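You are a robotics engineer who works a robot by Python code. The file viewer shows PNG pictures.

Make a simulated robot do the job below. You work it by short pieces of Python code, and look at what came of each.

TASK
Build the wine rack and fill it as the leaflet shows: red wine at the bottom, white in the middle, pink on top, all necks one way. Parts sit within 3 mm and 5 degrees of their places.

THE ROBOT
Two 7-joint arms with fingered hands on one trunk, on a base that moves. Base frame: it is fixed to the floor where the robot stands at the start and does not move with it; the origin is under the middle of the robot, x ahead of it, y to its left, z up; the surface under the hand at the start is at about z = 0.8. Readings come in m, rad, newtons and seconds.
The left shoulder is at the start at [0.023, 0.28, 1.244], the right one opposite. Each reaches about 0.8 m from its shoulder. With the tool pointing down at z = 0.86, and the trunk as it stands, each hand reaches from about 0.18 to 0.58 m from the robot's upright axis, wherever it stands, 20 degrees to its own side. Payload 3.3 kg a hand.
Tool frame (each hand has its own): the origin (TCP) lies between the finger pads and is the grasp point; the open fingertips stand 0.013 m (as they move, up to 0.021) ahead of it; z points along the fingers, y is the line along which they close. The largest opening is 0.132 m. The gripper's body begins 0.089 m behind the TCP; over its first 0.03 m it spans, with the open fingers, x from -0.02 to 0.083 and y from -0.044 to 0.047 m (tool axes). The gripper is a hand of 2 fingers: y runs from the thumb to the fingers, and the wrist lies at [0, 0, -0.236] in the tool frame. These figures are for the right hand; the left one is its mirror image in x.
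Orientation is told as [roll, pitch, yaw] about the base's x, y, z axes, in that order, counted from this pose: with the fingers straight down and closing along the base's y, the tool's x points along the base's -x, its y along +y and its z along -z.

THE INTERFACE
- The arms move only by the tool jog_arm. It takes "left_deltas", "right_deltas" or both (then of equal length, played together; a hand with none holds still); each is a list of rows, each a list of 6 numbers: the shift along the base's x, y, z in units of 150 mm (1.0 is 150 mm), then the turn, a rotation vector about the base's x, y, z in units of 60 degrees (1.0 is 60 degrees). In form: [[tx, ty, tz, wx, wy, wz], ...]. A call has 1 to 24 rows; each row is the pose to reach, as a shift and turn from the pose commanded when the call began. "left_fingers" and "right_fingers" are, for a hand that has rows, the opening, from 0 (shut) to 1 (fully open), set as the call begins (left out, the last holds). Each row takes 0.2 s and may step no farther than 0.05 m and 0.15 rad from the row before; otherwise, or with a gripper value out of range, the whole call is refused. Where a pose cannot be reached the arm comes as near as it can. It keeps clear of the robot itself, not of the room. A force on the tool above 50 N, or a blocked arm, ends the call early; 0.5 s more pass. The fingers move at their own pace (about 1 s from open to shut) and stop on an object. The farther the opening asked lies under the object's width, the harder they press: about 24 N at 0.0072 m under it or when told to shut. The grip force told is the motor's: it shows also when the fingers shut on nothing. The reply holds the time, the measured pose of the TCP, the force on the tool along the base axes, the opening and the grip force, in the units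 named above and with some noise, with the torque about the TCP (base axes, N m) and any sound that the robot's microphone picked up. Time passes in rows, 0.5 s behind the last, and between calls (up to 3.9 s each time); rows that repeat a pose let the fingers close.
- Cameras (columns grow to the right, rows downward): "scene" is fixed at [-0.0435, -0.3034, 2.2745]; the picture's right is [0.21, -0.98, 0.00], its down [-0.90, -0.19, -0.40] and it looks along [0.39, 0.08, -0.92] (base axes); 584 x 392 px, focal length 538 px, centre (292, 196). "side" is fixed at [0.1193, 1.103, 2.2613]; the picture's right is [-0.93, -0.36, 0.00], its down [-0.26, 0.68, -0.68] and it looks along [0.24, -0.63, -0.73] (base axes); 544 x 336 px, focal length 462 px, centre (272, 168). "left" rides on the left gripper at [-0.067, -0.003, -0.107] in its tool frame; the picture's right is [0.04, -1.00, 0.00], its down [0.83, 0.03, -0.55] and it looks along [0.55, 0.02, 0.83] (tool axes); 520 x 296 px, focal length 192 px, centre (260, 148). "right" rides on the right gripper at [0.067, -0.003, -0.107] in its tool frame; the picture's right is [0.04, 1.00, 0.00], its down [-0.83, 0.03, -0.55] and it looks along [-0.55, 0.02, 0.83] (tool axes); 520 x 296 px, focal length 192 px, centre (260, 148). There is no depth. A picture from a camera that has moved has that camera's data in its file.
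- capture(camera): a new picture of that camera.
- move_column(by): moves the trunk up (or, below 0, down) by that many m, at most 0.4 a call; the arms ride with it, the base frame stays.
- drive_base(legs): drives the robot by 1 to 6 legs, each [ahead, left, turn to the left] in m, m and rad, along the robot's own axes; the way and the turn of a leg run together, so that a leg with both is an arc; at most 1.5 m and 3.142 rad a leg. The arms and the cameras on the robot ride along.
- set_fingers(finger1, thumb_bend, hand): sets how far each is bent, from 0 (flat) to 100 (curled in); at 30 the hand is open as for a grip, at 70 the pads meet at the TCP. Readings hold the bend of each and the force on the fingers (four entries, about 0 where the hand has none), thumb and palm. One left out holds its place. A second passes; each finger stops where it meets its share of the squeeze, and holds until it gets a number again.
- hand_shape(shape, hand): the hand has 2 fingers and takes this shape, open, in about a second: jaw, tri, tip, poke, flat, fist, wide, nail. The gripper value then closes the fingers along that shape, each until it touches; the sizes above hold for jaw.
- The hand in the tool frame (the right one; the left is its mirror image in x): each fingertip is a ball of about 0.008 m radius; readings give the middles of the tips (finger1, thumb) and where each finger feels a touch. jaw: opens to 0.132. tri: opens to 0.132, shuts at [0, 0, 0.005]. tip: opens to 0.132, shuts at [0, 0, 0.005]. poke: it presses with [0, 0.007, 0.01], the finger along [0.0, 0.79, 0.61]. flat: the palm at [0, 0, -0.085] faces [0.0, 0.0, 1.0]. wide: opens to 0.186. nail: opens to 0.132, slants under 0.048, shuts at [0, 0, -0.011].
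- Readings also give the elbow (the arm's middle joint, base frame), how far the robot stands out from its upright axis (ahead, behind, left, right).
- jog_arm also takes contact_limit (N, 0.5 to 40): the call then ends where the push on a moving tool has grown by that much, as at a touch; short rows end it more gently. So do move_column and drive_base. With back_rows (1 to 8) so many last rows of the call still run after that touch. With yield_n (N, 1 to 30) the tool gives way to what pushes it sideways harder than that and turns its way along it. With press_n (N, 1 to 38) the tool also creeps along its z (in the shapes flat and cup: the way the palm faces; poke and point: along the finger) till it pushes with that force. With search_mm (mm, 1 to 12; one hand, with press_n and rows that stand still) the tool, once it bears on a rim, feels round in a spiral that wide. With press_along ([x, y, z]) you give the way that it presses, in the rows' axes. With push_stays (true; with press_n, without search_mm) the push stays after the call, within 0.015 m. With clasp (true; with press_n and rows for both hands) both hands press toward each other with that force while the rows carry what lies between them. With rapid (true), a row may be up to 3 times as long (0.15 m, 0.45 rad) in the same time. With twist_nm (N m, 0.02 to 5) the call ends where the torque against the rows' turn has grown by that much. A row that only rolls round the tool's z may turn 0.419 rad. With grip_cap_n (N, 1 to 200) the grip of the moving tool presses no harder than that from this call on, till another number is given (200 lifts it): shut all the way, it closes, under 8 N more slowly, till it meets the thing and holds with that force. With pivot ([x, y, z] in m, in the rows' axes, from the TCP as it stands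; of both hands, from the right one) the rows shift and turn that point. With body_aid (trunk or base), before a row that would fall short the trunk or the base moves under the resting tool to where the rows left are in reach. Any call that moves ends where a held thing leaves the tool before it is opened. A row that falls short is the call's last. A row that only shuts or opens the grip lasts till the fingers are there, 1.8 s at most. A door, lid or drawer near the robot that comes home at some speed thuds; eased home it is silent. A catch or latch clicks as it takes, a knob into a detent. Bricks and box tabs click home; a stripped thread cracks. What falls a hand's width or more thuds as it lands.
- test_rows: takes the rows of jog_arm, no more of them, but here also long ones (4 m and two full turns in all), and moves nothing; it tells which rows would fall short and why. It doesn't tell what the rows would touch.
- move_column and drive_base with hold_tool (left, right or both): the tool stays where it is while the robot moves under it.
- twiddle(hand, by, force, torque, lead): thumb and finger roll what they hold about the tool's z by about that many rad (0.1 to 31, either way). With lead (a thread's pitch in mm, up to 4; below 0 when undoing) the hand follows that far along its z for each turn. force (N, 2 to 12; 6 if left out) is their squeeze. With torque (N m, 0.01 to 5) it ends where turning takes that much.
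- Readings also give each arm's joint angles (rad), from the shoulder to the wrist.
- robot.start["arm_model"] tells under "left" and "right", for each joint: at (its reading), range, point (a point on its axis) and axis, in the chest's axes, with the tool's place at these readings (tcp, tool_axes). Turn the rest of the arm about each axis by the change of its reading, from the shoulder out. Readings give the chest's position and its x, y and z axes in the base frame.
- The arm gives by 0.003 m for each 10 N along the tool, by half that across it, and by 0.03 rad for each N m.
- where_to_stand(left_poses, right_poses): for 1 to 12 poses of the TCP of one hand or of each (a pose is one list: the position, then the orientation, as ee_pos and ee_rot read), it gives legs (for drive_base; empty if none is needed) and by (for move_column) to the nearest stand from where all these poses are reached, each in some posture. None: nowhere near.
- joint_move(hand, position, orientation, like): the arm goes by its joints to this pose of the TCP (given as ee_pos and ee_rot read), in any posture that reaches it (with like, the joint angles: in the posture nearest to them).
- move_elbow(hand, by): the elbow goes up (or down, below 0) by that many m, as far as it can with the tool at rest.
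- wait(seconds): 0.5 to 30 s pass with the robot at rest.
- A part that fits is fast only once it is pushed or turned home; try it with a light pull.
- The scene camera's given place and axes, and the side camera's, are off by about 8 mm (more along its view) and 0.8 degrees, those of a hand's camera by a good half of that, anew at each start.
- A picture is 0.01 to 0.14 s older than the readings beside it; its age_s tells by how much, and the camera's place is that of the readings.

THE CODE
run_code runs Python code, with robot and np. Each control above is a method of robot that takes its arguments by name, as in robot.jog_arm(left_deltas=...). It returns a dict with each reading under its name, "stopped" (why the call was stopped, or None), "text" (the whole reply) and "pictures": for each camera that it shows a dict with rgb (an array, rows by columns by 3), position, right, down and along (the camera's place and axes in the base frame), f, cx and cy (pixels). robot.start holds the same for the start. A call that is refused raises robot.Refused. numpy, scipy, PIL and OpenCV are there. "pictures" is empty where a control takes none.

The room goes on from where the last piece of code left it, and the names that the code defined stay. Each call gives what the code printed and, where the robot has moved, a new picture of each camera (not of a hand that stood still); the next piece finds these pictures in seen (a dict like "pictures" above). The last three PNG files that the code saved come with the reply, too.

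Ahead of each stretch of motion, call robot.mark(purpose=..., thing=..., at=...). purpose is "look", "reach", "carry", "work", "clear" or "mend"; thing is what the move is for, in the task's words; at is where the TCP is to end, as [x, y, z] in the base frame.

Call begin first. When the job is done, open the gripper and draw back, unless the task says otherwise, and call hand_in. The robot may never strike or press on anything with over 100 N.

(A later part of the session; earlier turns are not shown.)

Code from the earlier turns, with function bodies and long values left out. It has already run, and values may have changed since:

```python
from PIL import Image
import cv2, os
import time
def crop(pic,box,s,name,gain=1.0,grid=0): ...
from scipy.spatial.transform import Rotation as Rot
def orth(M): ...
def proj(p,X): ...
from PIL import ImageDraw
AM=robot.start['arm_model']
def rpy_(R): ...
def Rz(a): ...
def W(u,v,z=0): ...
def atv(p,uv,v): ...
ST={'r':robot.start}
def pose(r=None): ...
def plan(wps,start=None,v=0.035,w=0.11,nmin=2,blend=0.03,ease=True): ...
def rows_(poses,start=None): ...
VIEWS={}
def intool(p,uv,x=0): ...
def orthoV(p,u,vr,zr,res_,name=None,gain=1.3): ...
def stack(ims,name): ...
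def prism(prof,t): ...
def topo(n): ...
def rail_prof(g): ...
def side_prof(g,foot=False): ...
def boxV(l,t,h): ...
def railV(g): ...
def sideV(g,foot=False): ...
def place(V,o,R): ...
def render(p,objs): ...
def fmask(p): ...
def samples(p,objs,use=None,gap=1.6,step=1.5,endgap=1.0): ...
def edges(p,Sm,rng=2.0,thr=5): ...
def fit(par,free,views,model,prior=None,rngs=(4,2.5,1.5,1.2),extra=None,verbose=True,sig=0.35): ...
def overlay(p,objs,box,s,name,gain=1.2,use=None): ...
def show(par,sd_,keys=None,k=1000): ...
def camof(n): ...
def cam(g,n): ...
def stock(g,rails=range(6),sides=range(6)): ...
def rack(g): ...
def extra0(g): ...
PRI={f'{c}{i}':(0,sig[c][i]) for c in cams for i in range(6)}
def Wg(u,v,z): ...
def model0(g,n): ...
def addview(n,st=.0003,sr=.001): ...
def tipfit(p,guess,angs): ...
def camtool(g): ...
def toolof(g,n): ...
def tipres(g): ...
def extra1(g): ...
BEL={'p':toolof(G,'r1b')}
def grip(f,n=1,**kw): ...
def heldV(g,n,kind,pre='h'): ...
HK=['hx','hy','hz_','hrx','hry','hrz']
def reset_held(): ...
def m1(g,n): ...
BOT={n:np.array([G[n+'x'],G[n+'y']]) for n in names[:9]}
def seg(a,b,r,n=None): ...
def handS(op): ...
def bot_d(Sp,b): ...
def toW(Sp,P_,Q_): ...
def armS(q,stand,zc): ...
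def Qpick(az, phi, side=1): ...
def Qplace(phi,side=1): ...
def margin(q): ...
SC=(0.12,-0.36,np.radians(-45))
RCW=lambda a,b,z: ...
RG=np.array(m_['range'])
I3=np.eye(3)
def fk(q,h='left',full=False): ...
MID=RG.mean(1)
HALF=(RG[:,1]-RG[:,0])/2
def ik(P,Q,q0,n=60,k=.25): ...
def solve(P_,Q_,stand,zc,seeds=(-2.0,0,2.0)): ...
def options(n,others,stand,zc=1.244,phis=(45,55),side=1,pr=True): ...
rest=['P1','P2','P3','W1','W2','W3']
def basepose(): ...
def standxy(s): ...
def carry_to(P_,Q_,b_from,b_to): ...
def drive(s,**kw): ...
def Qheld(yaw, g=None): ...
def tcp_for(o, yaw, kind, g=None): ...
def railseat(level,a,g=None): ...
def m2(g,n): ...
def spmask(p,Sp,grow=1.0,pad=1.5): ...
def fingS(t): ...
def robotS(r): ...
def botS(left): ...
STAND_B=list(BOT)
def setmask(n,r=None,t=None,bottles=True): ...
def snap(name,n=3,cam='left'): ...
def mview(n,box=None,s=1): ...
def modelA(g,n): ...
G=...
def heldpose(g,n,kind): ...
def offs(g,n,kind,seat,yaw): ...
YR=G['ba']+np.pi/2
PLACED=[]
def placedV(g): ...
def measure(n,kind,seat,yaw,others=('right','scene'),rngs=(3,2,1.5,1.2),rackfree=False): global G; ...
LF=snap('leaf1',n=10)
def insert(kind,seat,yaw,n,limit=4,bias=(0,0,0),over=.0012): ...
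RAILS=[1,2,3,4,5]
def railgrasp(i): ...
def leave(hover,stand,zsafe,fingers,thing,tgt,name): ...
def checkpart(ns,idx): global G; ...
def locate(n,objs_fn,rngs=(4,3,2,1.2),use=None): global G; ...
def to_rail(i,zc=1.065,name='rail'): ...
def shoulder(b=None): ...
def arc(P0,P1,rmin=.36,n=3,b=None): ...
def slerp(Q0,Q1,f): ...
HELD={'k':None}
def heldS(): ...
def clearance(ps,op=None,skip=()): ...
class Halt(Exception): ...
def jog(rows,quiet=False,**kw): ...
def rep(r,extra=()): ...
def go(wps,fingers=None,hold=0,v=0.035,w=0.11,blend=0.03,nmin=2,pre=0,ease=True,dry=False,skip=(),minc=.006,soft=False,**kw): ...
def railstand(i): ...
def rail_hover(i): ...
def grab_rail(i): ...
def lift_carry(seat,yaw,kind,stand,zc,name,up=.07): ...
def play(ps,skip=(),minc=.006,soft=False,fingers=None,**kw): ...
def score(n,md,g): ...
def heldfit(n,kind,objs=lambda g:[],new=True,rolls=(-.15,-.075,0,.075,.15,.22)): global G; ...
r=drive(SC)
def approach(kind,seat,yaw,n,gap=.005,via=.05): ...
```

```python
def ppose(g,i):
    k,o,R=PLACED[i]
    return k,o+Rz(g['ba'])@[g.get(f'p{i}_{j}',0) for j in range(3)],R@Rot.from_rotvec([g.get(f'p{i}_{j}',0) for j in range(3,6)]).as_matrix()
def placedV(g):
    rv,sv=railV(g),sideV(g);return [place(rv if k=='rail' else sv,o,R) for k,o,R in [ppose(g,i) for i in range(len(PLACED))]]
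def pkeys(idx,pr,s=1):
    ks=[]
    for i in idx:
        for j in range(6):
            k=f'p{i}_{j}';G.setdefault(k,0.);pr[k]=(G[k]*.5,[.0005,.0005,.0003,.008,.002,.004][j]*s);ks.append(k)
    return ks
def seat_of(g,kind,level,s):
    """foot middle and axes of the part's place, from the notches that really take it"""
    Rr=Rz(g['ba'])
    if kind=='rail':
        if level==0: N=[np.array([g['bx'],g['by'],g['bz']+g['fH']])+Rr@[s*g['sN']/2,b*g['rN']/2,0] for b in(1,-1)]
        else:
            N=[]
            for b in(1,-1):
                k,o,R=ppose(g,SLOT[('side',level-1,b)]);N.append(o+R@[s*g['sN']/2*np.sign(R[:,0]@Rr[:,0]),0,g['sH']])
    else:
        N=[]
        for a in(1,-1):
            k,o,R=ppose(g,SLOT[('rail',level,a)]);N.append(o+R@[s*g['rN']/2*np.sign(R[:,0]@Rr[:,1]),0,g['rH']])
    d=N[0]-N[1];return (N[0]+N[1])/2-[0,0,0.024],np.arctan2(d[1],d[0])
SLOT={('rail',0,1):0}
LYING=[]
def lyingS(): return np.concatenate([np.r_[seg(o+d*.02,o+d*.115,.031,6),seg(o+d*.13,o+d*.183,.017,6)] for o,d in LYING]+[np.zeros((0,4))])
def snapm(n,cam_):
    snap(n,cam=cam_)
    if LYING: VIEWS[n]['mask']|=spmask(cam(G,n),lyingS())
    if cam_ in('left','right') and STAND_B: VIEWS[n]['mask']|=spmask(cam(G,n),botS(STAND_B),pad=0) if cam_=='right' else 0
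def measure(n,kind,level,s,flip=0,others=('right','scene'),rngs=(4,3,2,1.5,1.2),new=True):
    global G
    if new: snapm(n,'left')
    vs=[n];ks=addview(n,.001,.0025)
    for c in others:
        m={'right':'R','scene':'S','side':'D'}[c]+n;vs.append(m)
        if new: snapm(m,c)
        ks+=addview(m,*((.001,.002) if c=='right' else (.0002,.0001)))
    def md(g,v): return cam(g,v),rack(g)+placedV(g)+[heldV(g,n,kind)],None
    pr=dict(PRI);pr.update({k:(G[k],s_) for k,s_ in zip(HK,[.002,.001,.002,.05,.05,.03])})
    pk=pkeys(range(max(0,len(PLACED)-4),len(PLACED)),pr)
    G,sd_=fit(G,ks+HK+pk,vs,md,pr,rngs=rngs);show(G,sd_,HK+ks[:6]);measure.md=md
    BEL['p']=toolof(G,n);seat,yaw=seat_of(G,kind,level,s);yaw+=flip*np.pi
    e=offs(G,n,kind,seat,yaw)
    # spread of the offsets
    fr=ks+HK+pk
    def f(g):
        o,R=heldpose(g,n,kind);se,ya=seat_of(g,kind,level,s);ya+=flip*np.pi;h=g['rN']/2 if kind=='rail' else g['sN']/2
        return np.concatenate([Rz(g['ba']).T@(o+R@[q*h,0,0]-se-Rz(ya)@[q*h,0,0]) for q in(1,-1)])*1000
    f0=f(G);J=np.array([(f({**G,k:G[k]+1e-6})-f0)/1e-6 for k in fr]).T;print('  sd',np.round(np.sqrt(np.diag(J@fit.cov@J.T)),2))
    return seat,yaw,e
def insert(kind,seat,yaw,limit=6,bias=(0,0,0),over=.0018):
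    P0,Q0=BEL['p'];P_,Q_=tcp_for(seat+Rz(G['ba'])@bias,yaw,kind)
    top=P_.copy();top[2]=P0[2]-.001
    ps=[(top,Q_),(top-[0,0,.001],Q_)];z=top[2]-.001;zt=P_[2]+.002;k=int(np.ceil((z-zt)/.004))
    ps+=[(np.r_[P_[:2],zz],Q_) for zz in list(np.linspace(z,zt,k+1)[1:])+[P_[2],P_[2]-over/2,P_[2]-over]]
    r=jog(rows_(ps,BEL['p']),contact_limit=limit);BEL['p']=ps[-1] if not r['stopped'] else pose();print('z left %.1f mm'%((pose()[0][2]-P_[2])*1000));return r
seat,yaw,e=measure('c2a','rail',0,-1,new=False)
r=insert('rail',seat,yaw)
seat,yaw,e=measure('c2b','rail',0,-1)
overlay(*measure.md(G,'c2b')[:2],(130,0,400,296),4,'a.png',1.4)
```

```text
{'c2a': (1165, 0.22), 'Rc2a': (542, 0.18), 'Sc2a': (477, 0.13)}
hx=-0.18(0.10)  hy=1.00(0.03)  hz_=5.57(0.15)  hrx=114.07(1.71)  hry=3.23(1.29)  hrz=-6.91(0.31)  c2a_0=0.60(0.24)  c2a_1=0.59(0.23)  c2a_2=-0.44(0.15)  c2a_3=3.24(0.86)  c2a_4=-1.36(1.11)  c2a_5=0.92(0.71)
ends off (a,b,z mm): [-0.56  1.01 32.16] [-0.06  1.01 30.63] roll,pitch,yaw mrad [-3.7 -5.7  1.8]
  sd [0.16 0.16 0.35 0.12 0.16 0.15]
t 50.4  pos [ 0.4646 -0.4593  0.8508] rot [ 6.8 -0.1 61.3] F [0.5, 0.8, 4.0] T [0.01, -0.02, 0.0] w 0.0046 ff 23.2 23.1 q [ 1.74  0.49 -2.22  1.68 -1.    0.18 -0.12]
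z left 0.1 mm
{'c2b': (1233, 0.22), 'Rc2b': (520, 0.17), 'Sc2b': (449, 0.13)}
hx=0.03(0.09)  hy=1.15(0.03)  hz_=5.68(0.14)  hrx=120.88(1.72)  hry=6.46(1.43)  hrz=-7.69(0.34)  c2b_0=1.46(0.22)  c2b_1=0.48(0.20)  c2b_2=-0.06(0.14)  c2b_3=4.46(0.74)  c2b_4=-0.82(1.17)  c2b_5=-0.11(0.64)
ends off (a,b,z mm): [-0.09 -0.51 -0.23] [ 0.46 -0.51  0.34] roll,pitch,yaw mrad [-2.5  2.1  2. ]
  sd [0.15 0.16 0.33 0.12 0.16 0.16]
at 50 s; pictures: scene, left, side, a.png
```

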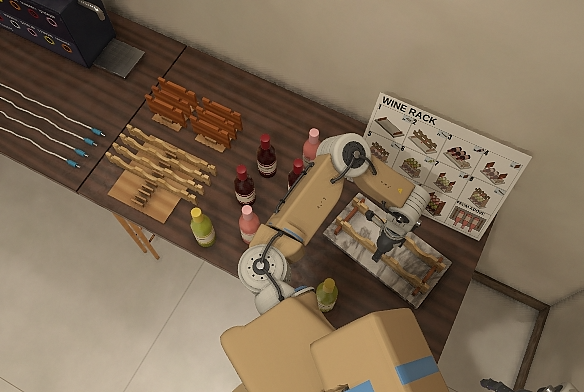

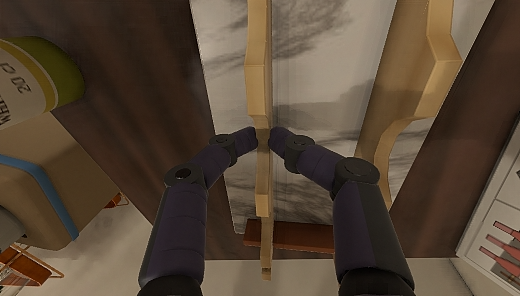

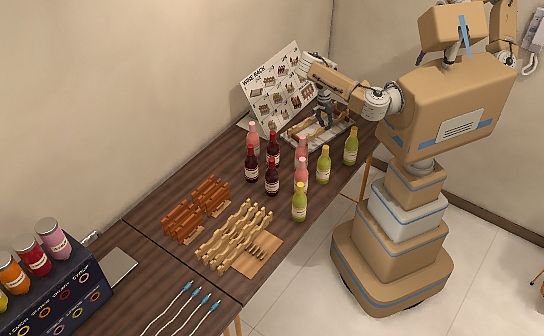

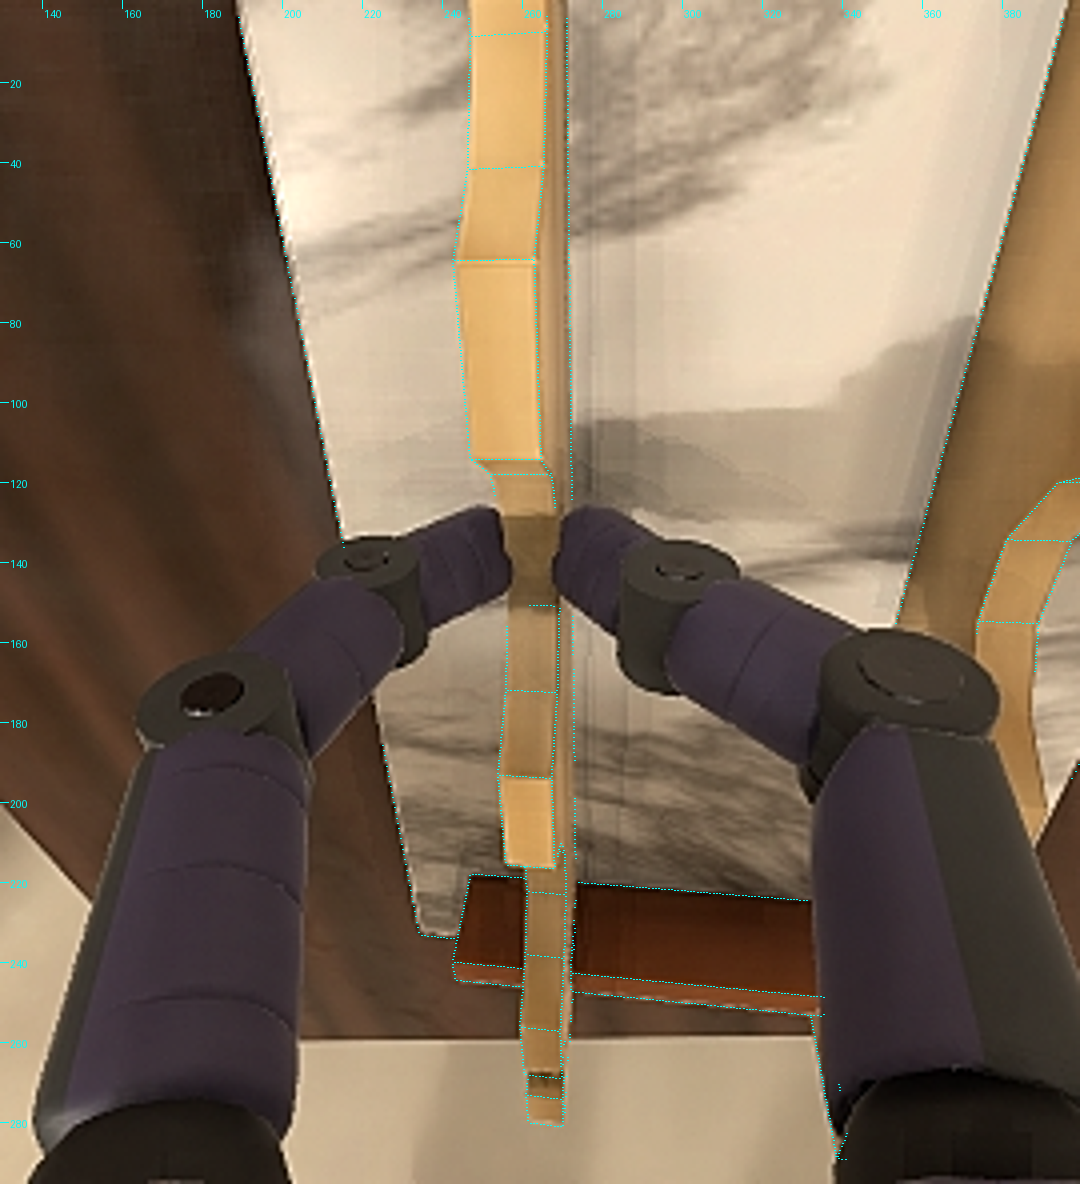

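```python
def commit(kind,level,s,n,flip=0):
    o,R=heldpose(G,n,kind);seat,yaw=seat_of(G,kind,level,s);yaw=np.arctan2(R[1,0],R[0,0]);o[2]=seat[2]
    SLOT[(kind,level,s)]=len(PLACED);PLACED.append((kind,o,Rz(yaw)));HELD['k']=None
commit('rail',0,-1,'c2b')
srcp=np.float32([(409.3,188.1),(467.9,219.9),(443.6,272.8),(399.2,238.3)])-.5
k=3.5;dst=lambda a,b:((175-b)*k,(100-a)*k)
Hm=cv2.getPerspectiveTransform(srcp,np.float32([dst(-85,165),dst(85,165),dst(85,-165),dst(-85,-165)]))
im=cv2.warpPerspective(LF['rgb'],Hm,(int(350*k),int(260*k)),flags=cv2.INTER_CUBIC);im=Image.fromarray(np.clip(im*1.3,0,255).astype(np.uint8));d=ImageDraw.Draw(im)
for a in range(-150,100,10):
    y=dst(a,0)[1];d.line([(0,y),(10,y)],fill=(0,0,255));d.text((12,y-5),str(a),fill=(0,0,255))
    for b in(-120,-40,40,120): x=dst(a,b)[0];d.line([(x-3,y),(x+3,y)],fill=(0,0,255))
im.save('a.png')
def orthoB(p,b,name=None,res_=.0003):
    d=np.r_[b,0]-p['position'];d[2]=0;d/=np.linalg.norm(d);l=np.array([d[1],-d[0],0])
    Z,S_=np.meshgrid(np.arange(1.01,.79,-res_),np.arange(-.045,.045,res_),indexing='ij');Gd=np.r_[b,0]+S_[...,None]*l+Z[...,None]*[0,0,1]
    uv=proj(p,Gd).astype(np.float32)-.5;im=Image.fromarray(np.clip(cv2.remap(p['rgb'],uv[...,0],uv[...,1],cv2.INTER_CUBIC)*1.4,0,255).astype(np.uint8));d=ImageDraw.Draw(im)
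    for z in np.arange(.8,1.01,.01):
        for s in np.arange(-.04,.041,.01): d.point(((s+.045)/res_,(1.01-z)/res_),fill=(0,255,255))
        d.text((0,(1.01-z)/res_-5),'%.2f'%z,fill=(0,255,255))
    return im
def hstack(ims,name):
    o=Image.new('RGB',(sum(i.width for i in ims),max(i.height for i in ims)));x=0
    for i in ims:o.paste(i,(x,0));x+=i.width
    o.save(name)
hstack([orthoB(cam(G,'c1a'),BOT['W3']),orthoB(cam(G,'r1a'),BOT['W1']),orthoB(cam(G,'L0'),BOT['P1']),orthoB(cam(G,'R0'),BOT['R2'])],'b.png')
```

```text
at 50 s; pictures: a.png, b.png
```

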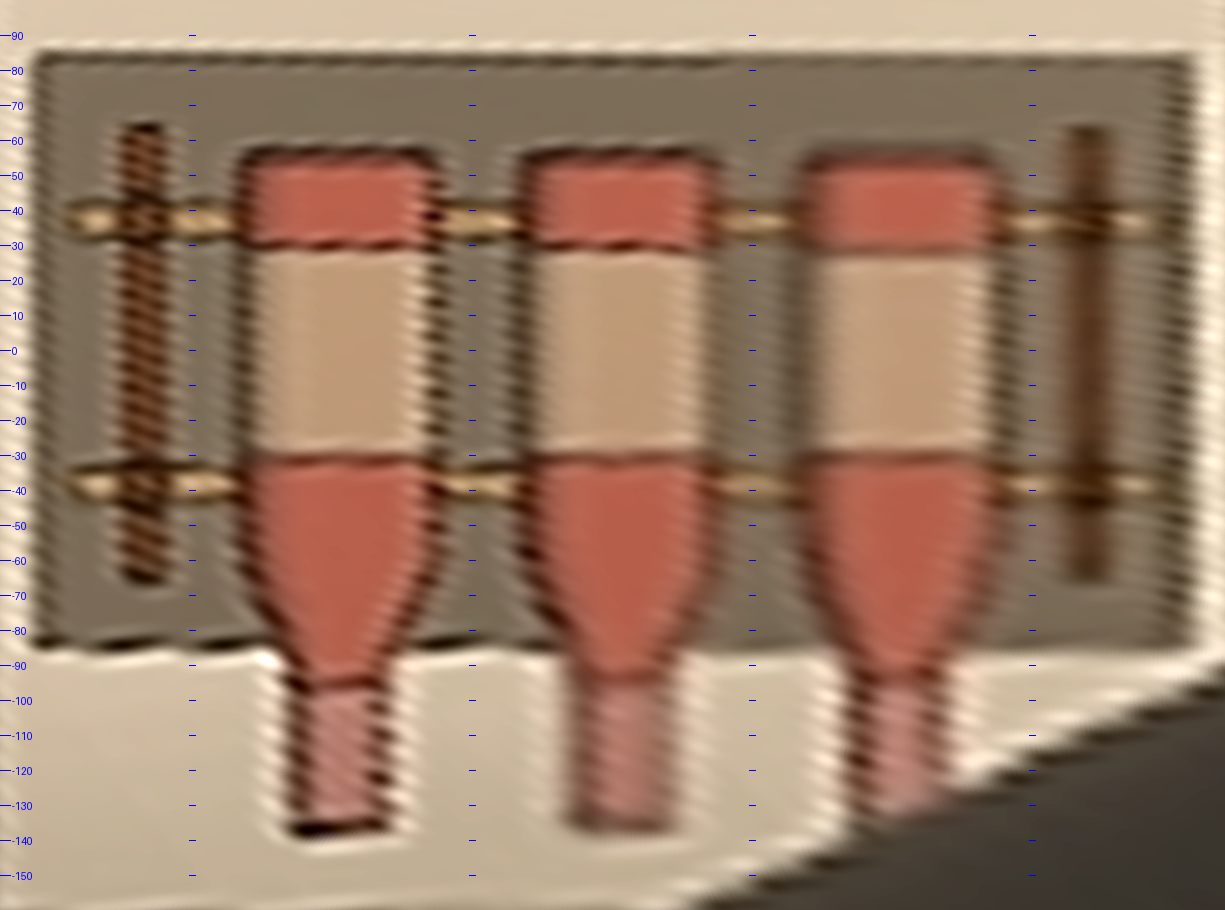

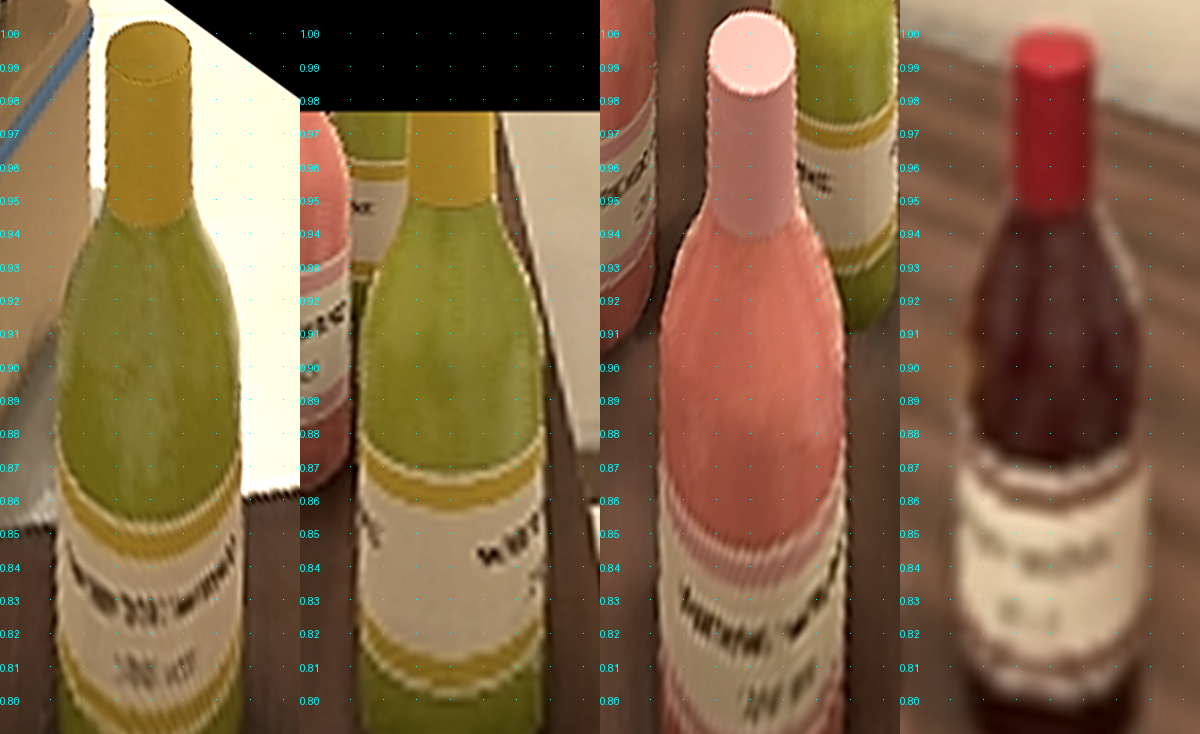

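```python
TZ=0.802;BL=.192;BR=.0275;HG=.072;ABOT=.0563
def release(name,f=.16,up=.05,d=(0,0,1)):
    P_,Q_=BEL['p'];d=np.array(d,float);robot.mark(purpose='clear',thing=name,at=(P_+d*up).tolist())
    ps=[(P_,Q_)]*2+[(P_+d*up*s,Q_) for s in(.12,.4,.75,1)]
    return play(ps,fingers=f,minc=-1)
r=release('second rail')
snapm('c2c','left');snapm('Sc2c','scene');snapm('Rc2c','right')
def checkparts(ns,idx,s=3):
    global G
    ks=[]
    for n in ns: ks+=addview(n,*((.001,.0025) if camof(n) in('left','right') else (.0002,.0001)))
    pr=dict(PRI);pk=pkeys(idx,pr,s);md=lambda g,v:(cam(g,v),rack(g)+placedV(g),None)
    G,sd_=fit(G,ks+pk,ns,md,pr,rngs=(3,2,1.5,1.2));checkparts.md=md
    for key,i in SLOT.items():
        if i in idx:
            k,o,R=ppose(G,i);kind,level,s_=key
            ideal=np.array([s_*.038,0,.004+level*.09]) if kind=='rail' else np.array([0,s_*.135,.030+level*.09])
            Rr=Rz(G['ba']);ya=np.arctan2(R[1,0],R[0,0]);yi=G['ba']+(np.pi/2 if kind=='rail' else 0);yi+=np.round((ya-yi)/np.pi)*np.pi
            print(key,'off mm',np.round((Rr.T@(o-[G['bx'],G['by'],G['bz']])-ideal)*1000,2),'turn mrad',np.round(Rot.from_matrix(Rz(yi).T@R).as_rotvec()*1000,1))
    if camof(ns[0])=='left': BEL['p']=toolof(G,ns[0])
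checkparts(['c2c','Sc2c','Rc2c'],[0,1])
def pickpose(n,az,phi):
    Q_=Qpick(np.radians(az),np.radians(phi));return np.r_[BOT[n],TZ+HG]-Q_[:,2]*.005,Q_
def placepose(level,b,phi):
    Q_=Qplace(np.radians(phi));return RCW(ABOT-HG,b,G['bz']+.004+.030+BR+level*.09)-Q_[:,2]*.005,Q_
def sim(ps,q=None,stand=None,zc=None,pr=True):
    """follow the poses with my own arm model: worst error, joint margin and the arm's room"""
    r=ST['r'];o=np.array(r['chest position']);Rb=np.array(r['chest axes']).T;q=np.array(r['left_joint angles'] if q is None else q);out=[]
    for P_,Q_ in ps:
        q,e,er=ik(Rb.T@(P_-o),Rb.T@Q_,q,n=20,k=.15);p,R,pp,ax=fk(q,full=True);pw=pp@Rb.T+o
        Sp=np.concatenate([seg(pw[1],pw[3],.06),seg(pw[3],pw[4],.055),seg(pw[4],pw[5],.055)]);out.append(np.r_[q,e,margin(q),min([bot_d(Sp,BOT[n]) for n in STAND_B]+[1]),pw[3,2]])
    out=np.array(out)
    if pr: print(np.round(out[::2],3))
    return out
P_,Q_=BEL['p'];Pp,Qp_=pickpose('R1',-80,55);pre=Pp-Qp_[:,2]*.07
print('turn',np.degrees(Rot.from_matrix(Qp_@Q_.T).as_rotvec()),Pp,pre)
wp=[(np.r_[RCW(0,.06,0)[:2],1.03],slerp(Q_,Qp_,.25)),(np.r_[W(.60,0.0)[:2],1.05],slerp(Q_,Qp_,.65)),(pre+[0.0,0.01,.115],slerp(Q_,Qp_,.95)),(pre,Qp_)]
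ps=go(wp,fingers=.57,v=.04,w=.13,dry=True);o=sim(ps)
```

```text
t 53.7  pos [ 0.4623 -0.4593  0.8986] rot [ 6.8 -0.1 61.3] F [-0.2, -0.3, 0.4] T [0.01, -0.01, 0.02] w 0.0211 ff 0.0 0.0 q [ 1.85  0.52 -2.17  1.76 -1.08  0.25 -0.09]
{'c2c': (1110, 0.18), 'Sc2c': (487, 0.14), 'Rc2c': (607, 0.17)}
('rail', 0, 1) off mm [0.49 0.12 0.46] turn mrad [-4.7 -3.9  1.2]
('rail', 0, -1) off mm [ 0.03 -0.09  0.14] turn mrad [-3.  -3.6  1.8]
turn [-56.5669   2.7601  38.8165] [ 0.5634 -0.0441  0.8769] [0.5534 0.0124 0.917 ]
20 rows; clearance (np.float64(0.038074041036942965), 'R1', 19) left hand would fall short: row 8, 9, 10, 11, 12, 13, 14, 15, 16, 17, 18, 19, 20 (row 8: joint 3, 5 at its end (1 is at the shoulder); short by 0.016 m and 0.035 rad; another posture of the arm reaches the last pose; with body_aid the robot looks for a place from which the rows are in reach)
left fingertips at the last pose, as now bent (base frame): [[0.535, 0.005, 0.913], [0.573, 0.011, 0.914]]
[[ 1.814  0.608 -2.044  1.766 -1.19   0.227 -0.133  0.     0.276  0.211  1.289]
 [ 1.984  0.837 -1.992  1.868 -1.244  0.298 -0.159  0.     0.223  0.219  1.317]
 [ 2.15   1.079 -1.991  1.937 -1.299  0.357 -0.225  0.     0.167  0.22   1.32 ]
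 [ 2.39   1.429 -2.114  2.017 -1.405  0.357 -0.4    0.     0.061  0.214  1.281]
 [ 0.922  1.836 -0.773  1.972 -1.23   0.501 -0.619  0.     0.236  0.211  1.295]
 [ 0.831  2.1   -1.044  1.824 -0.87   0.759 -0.782  0.     0.466  0.197  1.341]
 [ 0.925  2.188 -1.352  1.626 -0.762  0.985 -0.963  0.     0.378  0.193  1.338]
 [ 0.973  2.167 -1.631  1.311 -0.689  1.281 -1.131  0.     0.399  0.201  1.323]
 [ 1.166  2.049 -1.968  1.023 -0.62   1.463 -1.213  0.     0.517  0.184  1.279]
 [ 1.555  1.977 -2.385  0.899 -0.498  1.438 -1.185  0.     0.18   0.136  1.227]]
at 54 s; pictures: scene, left, side
```

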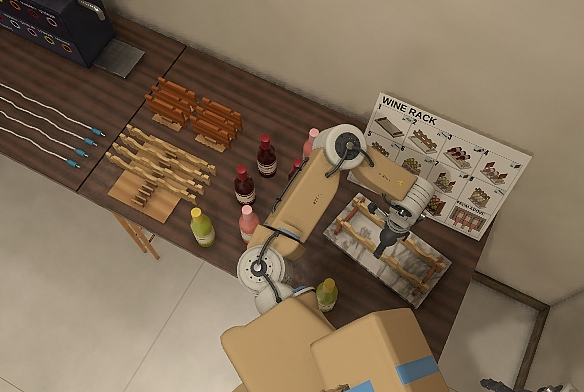

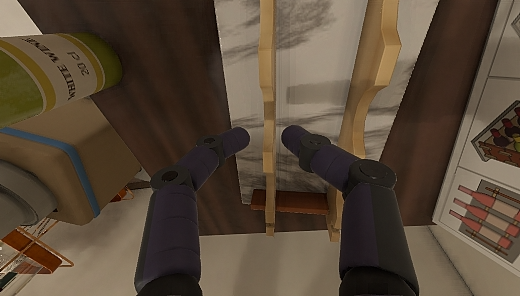

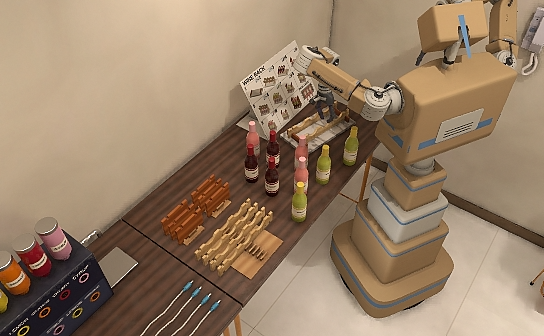

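```python
def virt(ps,dz=0,stand=None):
    """poses as they would lie if the trunk were dz higher and the base at that stand"""
    b=basepose();s=b if stand is None else standxy(stand);out=[]
    for P_,Q_ in ps:
        P2,Q2=carry_to(P_,Q_,s,b);out.append((P2-[0,0,dz],Q2))
    return out
def trows(ps,dz=0,stand=None,every=1,first=True):
    v=virt(ps,dz,stand);v=v[every-1::every]+([v[-1]] if len(v)%every else [])
    if first: v=virt([BEL['p']],dz,stand)+v
    return robot.test_rows(left_deltas=rows_(v,BEL['p']))['text'].split('\n')[0]
for dz in (0,.05,.1,.15,.2):
    print(dz,trows(ps,dz))
```

```text
0 left hand would fall short: row 9, 10, 11, 12, 13, 14, 15, 16, 17, 18, 19, 20, 21 (row 9: joint 3, 5 at its end (1 is at the shoulder); short by 0.016 m and 0.035 rad; another posture of the arm reaches the last pose; with body_aid the robot looks for a place from which the rows are in reach)
0.05 left hand would fall short: row 20, 21 (row 20: joint 3 at its end (1 is at the shoulder); short by 0.026 m and 0.017 rad; another posture of the arm reaches the last pose; with body_aid the robot looks for a place from which the rows are in reach)
0.1 left hand would fall short: row 18, 19, 20, 21 (row 18: joint 3 at its end (1 is at the shoulder); short by 0.007 m and 0.0 rad; the last pose is in reach with the trunk moved by -0.15 m; with body_aid the robot looks for a place from which the rows are in reach)
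0.15 left hand would fall short: row 17, 18, 19, 20, 21 (row 17: joint 3 at its end (1 is at the shoulder); short by 0.016 m and 0.035 rad; the last pose is in reach with the trunk moved by -0.2 m; with body_aid the robot looks for a place from which the rows are in reach)
0.2 left hand would fall short: row 16, 17, 18, 19, 20, 21 (row 16: joint 3 at its end (1 is at the shoulder); short by 0.036 m and 0.07 rad; the last pose is in reach with the trunk moved by -0.25 m; with body_aid the robot looks for a place from which the rows are in reach)
at 54 s; pictures: scene, side
```

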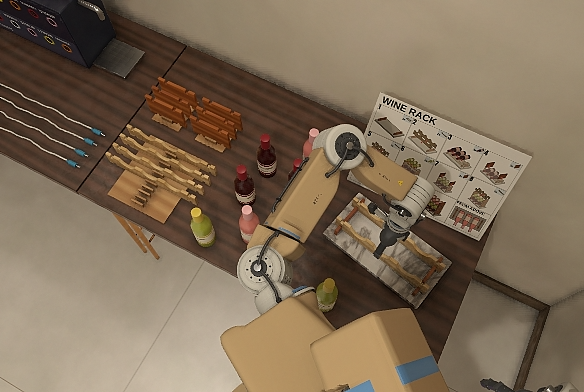

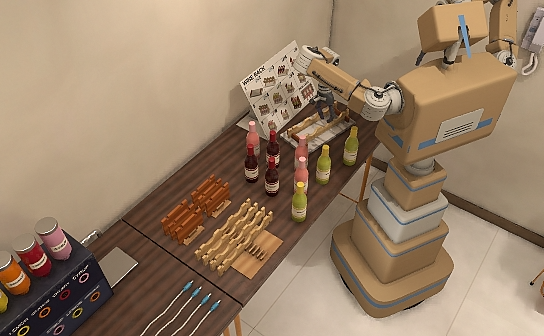

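```python
class Arm:
    def __init__(s,h):
        m=AM[h];s.h=h;s.AX=np.array(m['axis']);s.AX/=np.linalg.norm(s.AX,axis=1)[:,None];s.PT=np.array(m['point']);s.AT=np.array(m['at']);s.RG=np.array(m['range']);s.T0=np.array(m['tcp']);s.Q0=orth(np.array(m['tool_axes']).T)
        s.K=[np.array([[0,-a[2],a[1]],[a[2],0,-a[0]],[-a[1],a[0],0]]) for a in s.AX];s.K2=[k@k for k in s.K]
    def fk(s,q):
        R=I3;t=np.zeros(3);pts=np.empty((7,3));axs=np.empty((7,3));d=np.asarray(q)-s.AT;sn=np.sin(d);c=1-np.cos(d)
        for i in range(7):
            pts[i]=R@s.PT[i]+t;axs[i]=R@s.AX[i];R=R@(I3+sn[i]*s.K[i]+c[i]*s.K2[i]);t=pts[i]-R@s.PT[i]
        return R@s.T0+t,R@s.Q0,pts,axs
    def ik(s,P,Q,q0,n=50,k=.25):
        q=np.clip(np.array(q0,float),RG[:,0]+.02,RG[:,1]-.02)
        for it in range(n):
            p,R,pp,ax=s.fk(q);rv=cv2.Rodrigues(Q@R.T)[0].ravel();e=np.r_[P-p,rv*.2]
            J=np.r_[np.cross(ax,p-pp).T,ax.T*.2];x=(q-MID)/HALF;wv=1/(1+(np.abs(x)/.93)**30)
            Ji=(J*wv).T@np.linalg.inv((J*wv)@J.T+1e-5*np.eye(6)+np.eye(6)*(e@e)*.05);g=-k*x**5*(1 if it<n-6 else 0)
            dq=Ji@e+g-Ji@(J@g);mx=abs(dq).max();q=np.clip(q+dq*min(1,.3/max(mx,1e-9)),RG[:,0]+.01,RG[:,1]-.01)
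            if mx<2e-3 and e@e<1e-7: break
        p,R,pp,ax=s.fk(q);return q,np.linalg.norm(P-p)+.2*np.linalg.norm(cv2.Rodrigues(Q@R.T)[0]),pp
ARM={h:Arm(h) for h in('left','right')}
MIR=np.diag([-1.,1,1,1])
def chestT(stand,zc):
    o=W(stand[0],stand[1],zc);Rb=Rz(stand[2]);return o+Rb@[.01,0,0],Rb@Rot.from_rotvec([0,-0.018,0]).as_matrix()
def armS2(pp,o,Rb):
    pw=pp@Rb.T+o;return np.concatenate([seg(pw[1],pw[3],.06),seg(pw[3],pw[4],.055),seg(pw[4],pw[5],.055)])
def solve2(h,P_,Q_,stand,zc,seeds=(-2,0,2)):
    o,Rb=chestT(stand,zc);best=None
    for j7 in seeds:
        q,e,pp=ARM[h].ik(Rb.T@(P_-o),Rb.T@Q_,[1.6,.5,-1.9,1.5,-.8,.1,j7]);sc_=e-1e-2*margin(q)
        if best is None or sc_<best[0]: best=(sc_,q,e,armS2(pp,o,Rb))
    return best[1:]
def pickposeH(n,az,phi,sd):
    Q_=Qpick(np.radians(az),np.radians(phi),sd);return np.r_[BOT[n],TZ+HG]-Q_[:,2]*.005,Q_
def placeposeH(level,b,phi,sd):
    Q_=Qplace(np.radians(phi),sd);return RCW(ABOT-HG,b,G['bz']+.004+.030+BR+level*.09)-Q_[:,2]*.005,Q_
def freeaz(n,others,phi):
    out=[]
    for az in range(-180,180,10):
        P_,Q_=pickposeH(n,az,phi,1);cl=min([bot_d(toW(handS(.072),P_-Q_[:,2]*s,Q_),BOT[o]) for o in others for s in (0,.04,.07)]+[1])
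        if cl>.008: out.append((az,round(cl*1000)))
    return out
for n,oth in [('R3',['R1','R2']),('R2',['R1']),('R1',[]),('R1',['R2'])]:
    for phi in(40,50): print(n,oth,phi,freeaz(n,oth+rest,phi))
t=time.time()
for stand in [(.13,.05,np.radians(0)),(.13,-.03,np.radians(0)),(.13,.0,np.radians(15)),(.14,.1,np.radians(-15.5))]:
  for zc in (1.244,):
    print('STAND',np.round(stand,2),zc)
    for n,az in [('R3',60),('R3',40),('R2',60),('R2',40),('R1',100),('R1',80),('R1',60)]:
        q,e,Sp=solve2('right',*pickposeH(n,az,50,-1),stand,zc);print(' ',n,az,np.round(q,2),round(e,3),'arm %.3f'%min(bot_d(Sp,BOT[o]) for o in rest))
    for b_ in(.08,-.08):
        q,e,Sp=solve2('right',*placeposeH(0,b_,50,-1),stand,zc);print('  place',b_,np.round(q,2),round(e,3),'arm %.3f'%min(bot_d(Sp,BOT[o]) for o in rest),'hand %.3f'%bot_d(toW(handS(.06)@MIR,*placeposeH(0,b_,50,-1)),BOT['W3']))
print(time.time()-t)
```

```text
R3 ['R1', 'R2'] 40 [(60, 15), (70, 20), (80, 16), (90, 9)]
R3 ['R1', 'R2'] 50 [(60, 8), (70, 17), (80, 17), (90, 10)]
R2 ['R1'] 40 [(-180, 35), (-170, 40), (-160, 47), (-150, 45), (-140, 39), (-130, 34), (-120, 29), (-110, 24), (-100, 17), (-90, 11), (-80, 9), (40, 9), (50, 12), (60, 19), (70, 16), (150, 16), (160, 25), (170, 32)]
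R2 ['R1'] 50 [(-180, 33), (-170, 40), (-160, 48), (-150, 45), (-140, 39), (-130, 34), (-120, 30), (-110, 25), (-100, 18), (-90, 10), (50, 11), (60, 17), (70, 9), (150, 8), (160, 17), (170, 27)]
R1 [] 40 [(-180, 73), (-170, 81), (-160, 88), (-150, 83), (-140, 75), (-130, 67), (-120, 60), (-110, 53), (-100, 47), (-90, 42), (-80, 37), (-70, 31), (-60, 25), (-50, 12), (80, 9), (90, 18), (100, 23), (110, 30), (120, 32), (130, 17), (140, 23), (150, 45), (160, 58), (170, 65)]
R1 [] 50 [(-180, 73), (-170, 81), (-160, 88), (-150, 83), (-140, 75), (-130, 67), (-120, 60), (-110, 53), (-100, 47), (-90, 42), (-80, 38), (-70, 32), (-60, 22), (90, 12), (100, 23), (110, 31), (120, 10), (150, 23), (160, 50), (170, 65)]
R1 ['R2'] 40 [(-140, 9), (-130, 12), (-120, 19), (-110, 25), (-100, 30), (-90, 35), (-80, 37), (-70, 31), (-60, 25), (-50, 12), (80, 9), (90, 11), (100, 9)]
R1 ['R2'] 50 [(-130, 11), (-120, 20), (-110, 26), (-100, 32), (-90, 35), (-80, 38), (-70, 32), (-60, 22), (90, 10)]
STAND [0.13 0.05 0.  ] 1.244
  R3 60 [ 0.94  0.95 -1.36  1.6  -0.53  0.12 -0.58] 0.0 arm 0.083
  R3 40 [ 0.73  0.97 -1.21  1.86 -0.4  -0.35 -0.38] 0.0 arm 0.043
  R2 60 [ 1.08  0.6  -1.48  1.37 -0.5   0.04 -0.48] 0.0 arm 0.032
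  R2 40 [ 0.82  0.59 -1.18  1.6  -0.5  -0.49 -0.38] 0.0 arm -0.013
  R1 100 [ 1.23  0.45 -1.64  1.17 -0.79  0.57 -0.95] 0.0 arm 0.045
  R1 80 [ 1.06  0.65 -1.5   1.58 -0.61  0.12 -0.63] 0.0 arm -0.006
  R1 60 [ 0.79  0.69 -1.24  1.84 -0.57 -0.36 -0.48] 0.0 arm -0.017
  place 0.08 [-0.09  0.76 -0.54  2.24  0.88 -1.47  1.97] 0.0 arm -0.021 hand 0.042
  place -0.08 [ 0.41  1.74 -1.36  2.2  -0.02 -0.77 -2.7 ] 0.0 arm 0.084 hand 0.090
STAND [ 0.13 -0.03  0.  ] 1.244
  R3 60 [ 1.03  0.75 -1.46  1.55 -0.49 -0.01 -0.48] 0.0 arm 0.083
  R3 40 [ 0.77  0.73 -1.2   1.77 -0.46 -0.51 -0.36] 0.0 arm 0.043
  R2 60 [ 1.12  0.36 -1.5   1.16 -0.5  -0.   -0.44] 0.0 arm 0.032
  R2 40 [ 1.04  0.36 -1.47  1.4  -0.4  -0.49 -0.2 ] 0.0 arm -0.013
  R1 100 [ 1.25  0.18 -1.7   0.9  -0.74  0.61 -0.89] 0.0 arm 0.045
  R1 80 [ 1.1   0.4  -1.52  1.39 -0.6   0.08 -0.58] 0.0 arm -0.006
  R1 60 [ 0.98  0.45 -1.48  1.66 -0.46 -0.4  -0.35] 0.0 arm -0.017
  place 0.08 [ 0.61  0.87 -1.43  2.19  0.84 -1.67  2.58] 0.0 arm -0.005 hand 0.042
  place -0.08 [ 0.73  1.52 -1.46  2.33 -0.47 -1.08 -2.4 ] 0.0 arm 0.084 hand 0.090
STAND [0.13 0.   0.26] 1.244
  R3 60 [ 0.67  1.23 -1.24  1.89 -0.32 -0.07 -0.47] 0.0 arm 0.083
  R3 40 [ 0.56  1.2  -1.25  2.09 -0.11 -0.55 -0.32] 0.0 arm 0.043
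  R2 60 [ 0.82  0.86 -1.19  1.65 -0.5  -0.2  -0.44] 0.0 arm 0.032
  R2 40 [ 0.73  0.81 -1.19  1.83 -0.36 -0.67 -0.25] 0.0 arm -0.013
  R1 100 [ 1.1   0.77 -1.52  1.52 -0.68  0.34 -0.78] 0.0 arm 0.045
  R1 80 [ 0.81  0.87 -1.24  1.82 -0.59 -0.11 -0.57] 0.0 arm -0.006
  R1 60 [ 0.67  0.87 -1.23  2.03 -0.39 -0.56 -0.41] 0.0 arm -0.017
  place 0.08 [-0.42  0.23  0.45  2.45 -0.9  -1.52  2.99] 0.004 arm 0.008 hand 0.042
  place -0.08 [-0.28  1.79 -1.46  2.38  1.05 -0.87 -2.99] 0.016 arm 0.084 hand 0.090
STAND [ 0.14  0.1  -0.27] 1.244
  R3 60 [ 1.15  0.61 -1.53  1.23 -0.63  0.36 -0.7 ] 0.0 arm 0.083
  R3 40 [ 0.96  0.72 -1.36  1.58 -0.51 -0.13 -0.46] 0.0 arm 0.043
  R2 60 [ 1.18  0.27 -1.56  0.97 -0.6   0.3  -0.63] 0.0 arm 0.032
  R2 40 [ 1.07  0.38 -1.48  1.35 -0.47 -0.22 -0.36] 0.0 arm -0.013
  R1 100 [ 1.33  0.03 -1.97  0.69 -0.74  0.97 -1.05] 0.0 arm 0.045
  R1 80 [ 1.17  0.37 -1.58  1.27 -0.71  0.35 -0.78] 0.0 arm -0.006
  R1 60 [ 1.03  0.51 -1.5   1.63 -0.56 -0.11 -0.51] 0.0 arm -0.017
  place 0.08 [ 1.22  0.94 -1.66  1.99 -0.95 -0.95 -2.13] 0.0 arm 0.038 hand 0.042
  place -0.08 [ 1.12  1.43 -1.68  1.93 -0.42 -0.6  -2.76] 0.0 arm 0.084 hand 0.090
1.225935697555542
at 54 s; pictures: none, as the robot has not moved
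```

```python
from scipy.spatial import cKDTree
from matplotlib.path import Path as MPath
```

```text
Traceback (most recent call last):
  File "code41", line 3, in <module>
    from matplotlib.path import Path as MPath
ModuleNotFoundError: No module named 'matplotlib'
at 54 s; pictures: none, as the robot has not moved
```

```python
from scipy.spatial import cKDTree
def prism_pts(prof,t,st=.004):
    prof=np.array(prof,np.float32);lo,hi=prof.min(0),prof.max(0);out=[]
    for a,b in zip(prof,np.roll(prof,-1,0)):
        n=max(1,int(np.linalg.norm(b-a)/st));out+=list(a+np.arange(n)[:,None]/n*(b-a))
    out+=[(x,z) for x in np.arange(lo[0],hi[0],.008) for z in np.arange(lo[1],hi[1],.008) if cv2.pointPolygonTest(prof,(float(x),float(z)),False)>0]
    out=np.array(out,float);return np.concatenate([np.c_[out[:,0],np.full(len(out),y),out[:,1]] for y in(-t/2,t/2)])
RPT=prism_pts(rail_prof(G),.009);SPT=prism_pts(side_prof(G),.009);FPT=prism_pts(side_prof(G,True),.009)
BPROF=([0,.004,.095,.112,.125,.14,.15,.192],[.025,.0275,.0275,.0265,.023,.017,.0127,.0127])
hs=np.arange(0,.193,.004);an=np.linspace(0,2*np.pi,36,endpoint=False)
BPT=np.array([[r*np.cos(a),r*np.sin(a),h] for h,r in list(zip(hs,np.interp(hs,*BPROF)))+[(0,.012),(0,.018),(.192,.006)] for a in an])
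def frame_z(d):
    x=np.cross([0,0,1.],d) if abs(d[2])<.9 else np.array([1.,0,0]);x=x-d*(x@d);x/=np.linalg.norm(x);return np.array([x,np.cross(d,x),d]).T
lf=[np.array([G[k+c] for c in 'xyz']) for k in('lBL','lBR','lTL')]
LPT=np.array([lf[0]+s*(lf[1]-lf[0])+t*(lf[2]-lf[0]) for s in np.linspace(0,1,50) for t in np.linspace(0,1,36)])
def cloud(standing,parts,lying,rails,sides):
    Rr=Rz(G['ba']);o=np.array([G['bx'],G['by'],G['bz']]);Rs=Rz(G['th']+np.pi/2)
    c=[LPT]+[BPT+[*BOT[n],TZ] for n in standing]+[FPT@Rr.T+o+Rr@[0,s*.135,0] for s in(1,-1)]
    c+=[(RPT if k=='rail' else SPT)@R.T+p for k,p,R in parts]+[BPT@frame_z(d).T+p for p,d in lying]
    c+=[RPT@Rs.T+Wg(G['ru']+i*.036,G['rv'],G['hz']) for i in rails]+[SPT@Rs.T+Wg(G['su']+(i%3)*.036,G['sAv' if i<3 else 'sBv'],G['hz']) for i in sides]
    return cKDTree(np.concatenate(c))
def dist(T,Sp): return min((T.query(Sp[:,:3])[0]-Sp[:,3]).min(),(Sp[:,2]-Sp[:,3]-TZ).min())
def world_at(level):
    parts=[];ly=[];ra=Rz(G['ba'])[:,0]
    for l in range(level+1):
        parts+=[('rail',RCW(a*.038,0,G['bz']+.004+l*.09),Rz(YR)) for a in(1,-1)]
        if l<level:
            parts+=[('side',RCW(0,b*.135,G['bz']+.03+l*.09),Rz(G['ba'])) for b in(1,-1)];ly+=[(RCW(ABOT,b,G['bz']+.0615+l*.09),-ra) for b in(.08,0,-.08)]
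    return parts,ly,list(range(2*level+2,6)),list(range(6))
def handH(h,op): return handS(op)@(MIR if h=='right' else np.eye(4))
def chest_d(Sp,stand,zc):
    o,Rb=chestT(stand,zc);c=(Sp[:,:3]-o)@Rb;d=np.maximum(np.abs(c-[0,0,-.09])-[.13,.2,.18],0);d2=np.maximum(np.abs(np.c_[c[:,:2],Sp[:,2]-.4])-[.1,.1,.42],0)
    return min((np.linalg.norm(d,axis=1)-Sp[:,3]).min(),(np.linalg.norm(d2,axis=1)-Sp[:,3]).min())
import itertools
def search(level,stands,phi=50,hands=('left','right'),zcs=(1.244,)):
    col='RWP'[level];mine=[col+str(i) for i in(1,2,3)];later=[c+str(i) for c in 'RWP'[level+1:] for i in(1,2,3)];w=world_at(level);cand={};trees={}
    for n in mine:
        oth=[o for o in mine if o!=n]
        for sub in [(),(oth[0],),(oth[1],),tuple(oth)]:
            T=cloud(list(sub)+later,*w);trees[n,sub]=T;cand[n,sub]={}
            for az in range(-130,121,10):
                P_,Q_=pickposeH(n,az,phi,1);cand[n,sub][az]=min(dist(T,toW(handS(.072),P_-Q_[:,2]*s,Q_)) for s in(0,.035,.07))
    Tall=cloud(mine+later,*w);Tl=cloud(later,*w);out=[]
    for h in hands:
      sd=1 if h=='left' else -1
      for stand in stands:
        for zc in zcs:
            def qual(q,e): return -1 if e>.001 else min(margin(q),1.45-q[1],q[3]-.55,1.45-abs(q[5]))
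            pl=[]
            for b_ in(.08,-.08):
                P_,Q_=placeposeH(level,b_,phi,sd);q,e,Sp=solve2(h,P_,Q_,stand,zc);pl.append(min(qual(q,e),dist(Tl,Sp)*10,chest_d(toW(handH(h,.06),P_,Q_),stand,zc)*10))
            if min(pl)<.05: continue
            iks={}
            for n in mine:
                for az,c in cand[n,()].items():
                    if c>.01 and sd*az<(75 if h=='left' else 75):
                        P_,Q_=pickposeH(n,az,phi,sd);q,e,Sp=solve2(h,P_,Q_,stand,zc,seeds=(0,));iks[n,az]=(min(qual(q,e),chest_d(toW(handH(h,.07),P_-Q_[:,2]*.05,Q_),stand,zc)*10),Sp)
            for order in itertools.permutations(mine):
                ch=[]
                for i,n in enumerate(order):
                    sub=tuple(o for o in mine if o in order[i+1:]);b=max([(min(v[0],cand[n,sub][az]*10,dist(trees[n,sub],v[1])*10),az) for (m,az),v in iks.items() if m==n and v[0]>0 and cand[n,sub][az]>.01]+[(-1,0)]);ch.append((n,b[1],round(b[0],2)))
                out.append((round(min(min(pl),min(c[2] for c in ch)),2),h,np.round([stand[0],stand[1],np.degrees(stand[2])],2).tolist(),zc,np.round(pl,2).tolist(),[(a,b,float(c)) for a,b,c in ch]))
    out.sort(key=lambda x:(-x[0],-sum(c[2] for c in x[5])));return out
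t=time.time()
stands=[(u,v,np.radians(hd)) for u in(.06,.14) for v in(-.45,-.35,-.25,-.15,-.05,.05,.15) for hd in(-45,-30,-15.5,0,15)]
res0=search(0,stands,zcs=(1.244,))
for h in('left','right'):
    for o in [x for x in res0 if x[1]==h][:5]: print(o)
print(time.time()-t)
```

```text
(np.float64(0.2), 'left', [0.06, -0.35, -15.5], 1.244, [0.36, 0.21], [('R1', -60, 0.22), ('R2', -40, 0.35), ('R3', -60, 0.2)])
(np.float64(0.05), 'left', [0.06, -0.25, -30.0], 1.244, [0.05, 0.16], [('R1', -100, 0.23), ('R2', -70, 0.27), ('R3', -80, 0.3)])
(-1, 'left', [0.06, -0.35, -15.5], 1.244, [0.36, 0.21], [('R1', -60, 0.22), ('R3', 0, -1.0), ('R2', -40, 0.35)])
(-1, 'left', [0.06, -0.35, -15.5], 1.244, [0.36, 0.21], [('R3', 0, -1.0), ('R1', -60, 0.22), ('R2', -40, 0.35)])
(-1, 'left', [0.06, -0.25, -30.0], 1.244, [0.05, 0.16], [('R2', 0, -1.0), ('R1', -100, 0.23), ('R3', -80, 0.3)])
(np.float64(0.18), 'right', [0.14, 0.15, -15.5], 1.244, [0.34, 0.18], [('R3', 70, 0.18), ('R2', 60, 0.18), ('R1', 100, 0.21)])
(np.float64(0.11), 'right', [0.14, 0.15, -15.5], 1.244, [0.34, 0.18], [('R3', 70, 0.18), ('R1', 90, 0.11), ('R2', 60, 0.18)])
(-1, 'right', [0.14, 0.15, -15.5], 1.244, [0.34, 0.18], [('R2', 0, -1.0), ('R3', 70, 0.18), ('R1', 100, 0.21)])
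(-1, 'right', [0.14, 0.15, -15.5], 1.244, [0.34, 0.18], [('R1', 0, -1.0), ('R3', 70, 0.18), ('R2', 60, 0.18)])
(-1, 'right', [0.14, 0.15, -15.5], 1.244, [0.34, 0.18], [('R1', 0, -1.0), ('R2', -20, 0.12), ('R3', 70, 0.18)])
16.028137922286987
at 54 s; pictures: none, as the robot has not moved
```

```python
t=time.time()
stands=[(u,v,np.radians(hd)) for u in(-.02,.02,.06,.1) for v in(-.47,-.42,-.37,-.32,-.27) for hd in(-30,-22,-15.5,-8)]
RES={}
for level,zcs in [(0,(1.2,1.244)),(1,(1.244,)),(2,(1.244,1.3))]:
    RES[level]=search(level,stands,hands=('left',),zcs=zcs);print('level',level)
    for o in RES[level][:6]: print(o)
print(time.time()-t)
```

```text
level 0
(np.float64(0.24), 'left', [0.1, -0.37, -15.5], 1.244, [0.36, 0.29], [('R1', -70, 0.24), ('R2', -40, 0.37), ('R3', -70, 0.27)])
(np.float64(0.24), 'left', [0.06, -0.37, -22.0], 1.244, [0.36, 0.4], [('R1', -70, 0.24), ('R2', -40, 0.32), ('R3', -70, 0.27)])
(np.float64(0.23), 'left', [0.06, -0.32, -22.0], 1.244, [0.36, 0.24], [('R1', -80, 0.23), ('R2', -50, 0.38), ('R3', -70, 0.27)])
(np.float64(0.22), 'left', [0.02, -0.32, -22.0], 1.2, [0.36, 0.22], [('R1', -70, 0.24), ('R2', -40, 0.37), ('R3', -70, 0.27)])
(np.float64(0.22), 'left', [0.02, -0.32, -30.0], 1.244, [0.36, 0.4], [('R1', -80, 0.22), ('R2', -50, 0.26), ('R3', -70, 0.27)])
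(np.float64(0.2), 'left', [0.02, -0.32, -22.0], 1.244, [0.36, 0.2], [('R1', -70, 0.24), ('R2', -40, 0.37), ('R3', -60, 0.2)])
level 1
(np.float64(0.28), 'left', [-0.02, -0.47, -8.0], 1.244, [0.46, 0.32], [('W1', 30, 0.28), ('W2', 0, 0.38), ('W3', -80, 0.52)])
(np.float64(0.28), 'left', [-0.02, -0.47, -8.0], 1.244, [0.46, 0.32], [('W2', 0, 0.38), ('W1', 30, 0.28), ('W3', -80, 0.52)])
(np.float64(0.28), 'left', [-0.02, -0.47, -8.0], 1.244, [0.46, 0.32], [('W2', 0, 0.38), ('W3', -80, 0.52), ('W1', 30, 0.28)])
(np.float64(0.28), 'left', [-0.02, -0.47, -8.0], 1.244, [0.46, 0.32], [('W1', 30, 0.28), ('W3', -50, 0.45), ('W2', 0, 0.38)])
(np.float64(0.28), 'left', [-0.02, -0.47, -8.0], 1.244, [0.46, 0.32], [('W3', -50, 0.45), ('W1', 30, 0.28), ('W2', 0, 0.38)])
(np.float64(0.28), 'left', [-0.02, -0.47, -8.0], 1.244, [0.46, 0.32], [('W3', -50, 0.45), ('W2', 0, 0.38), ('W1', 30, 0.28)])
level 2
(np.float64(0.29), 'left', [0.1, -0.37, -22.0], 1.244, [0.3, 0.29], [('P1', -110, 0.29), ('P2', -110, 0.45), ('P3', -10, 0.56)])
(np.float64(0.29), 'left', [0.1, -0.37, -22.0], 1.244, [0.3, 0.29], [('P1', -110, 0.29), ('P3', -40, 0.49), ('P2', -110, 0.45)])
(np.float64(0.29), 'left', [0.1, -0.37, -22.0], 1.244, [0.3, 0.29], [('P3', -40, 0.48), ('P1', -110, 0.29), ('P2', -110, 0.45)])
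(np.float64(0.29), 'left', [0.06, -0.37, -22.0], 1.3, [0.37, 0.29], [('P1', 10, 0.29), ('P2', -90, 0.42), ('P3', -10, 0.38)])
(np.float64(0.29), 'left', [0.1, -0.42, -15.5], 1.3, [0.39, 0.31], [('P1', 10, 0.29), ('P2', -10, 0.4), ('P3', 0, 0.39)])
(np.float64(0.28), 'left', [0.1, -0.42, -8.0], 1.244, [0.43, 0.28], [('P1', -80, 0.34), ('P2', -80, 0.5), ('P3', 0, 0.3)])
182.04999613761902
at 54 s; pictures: none, as the robot has not moved
```

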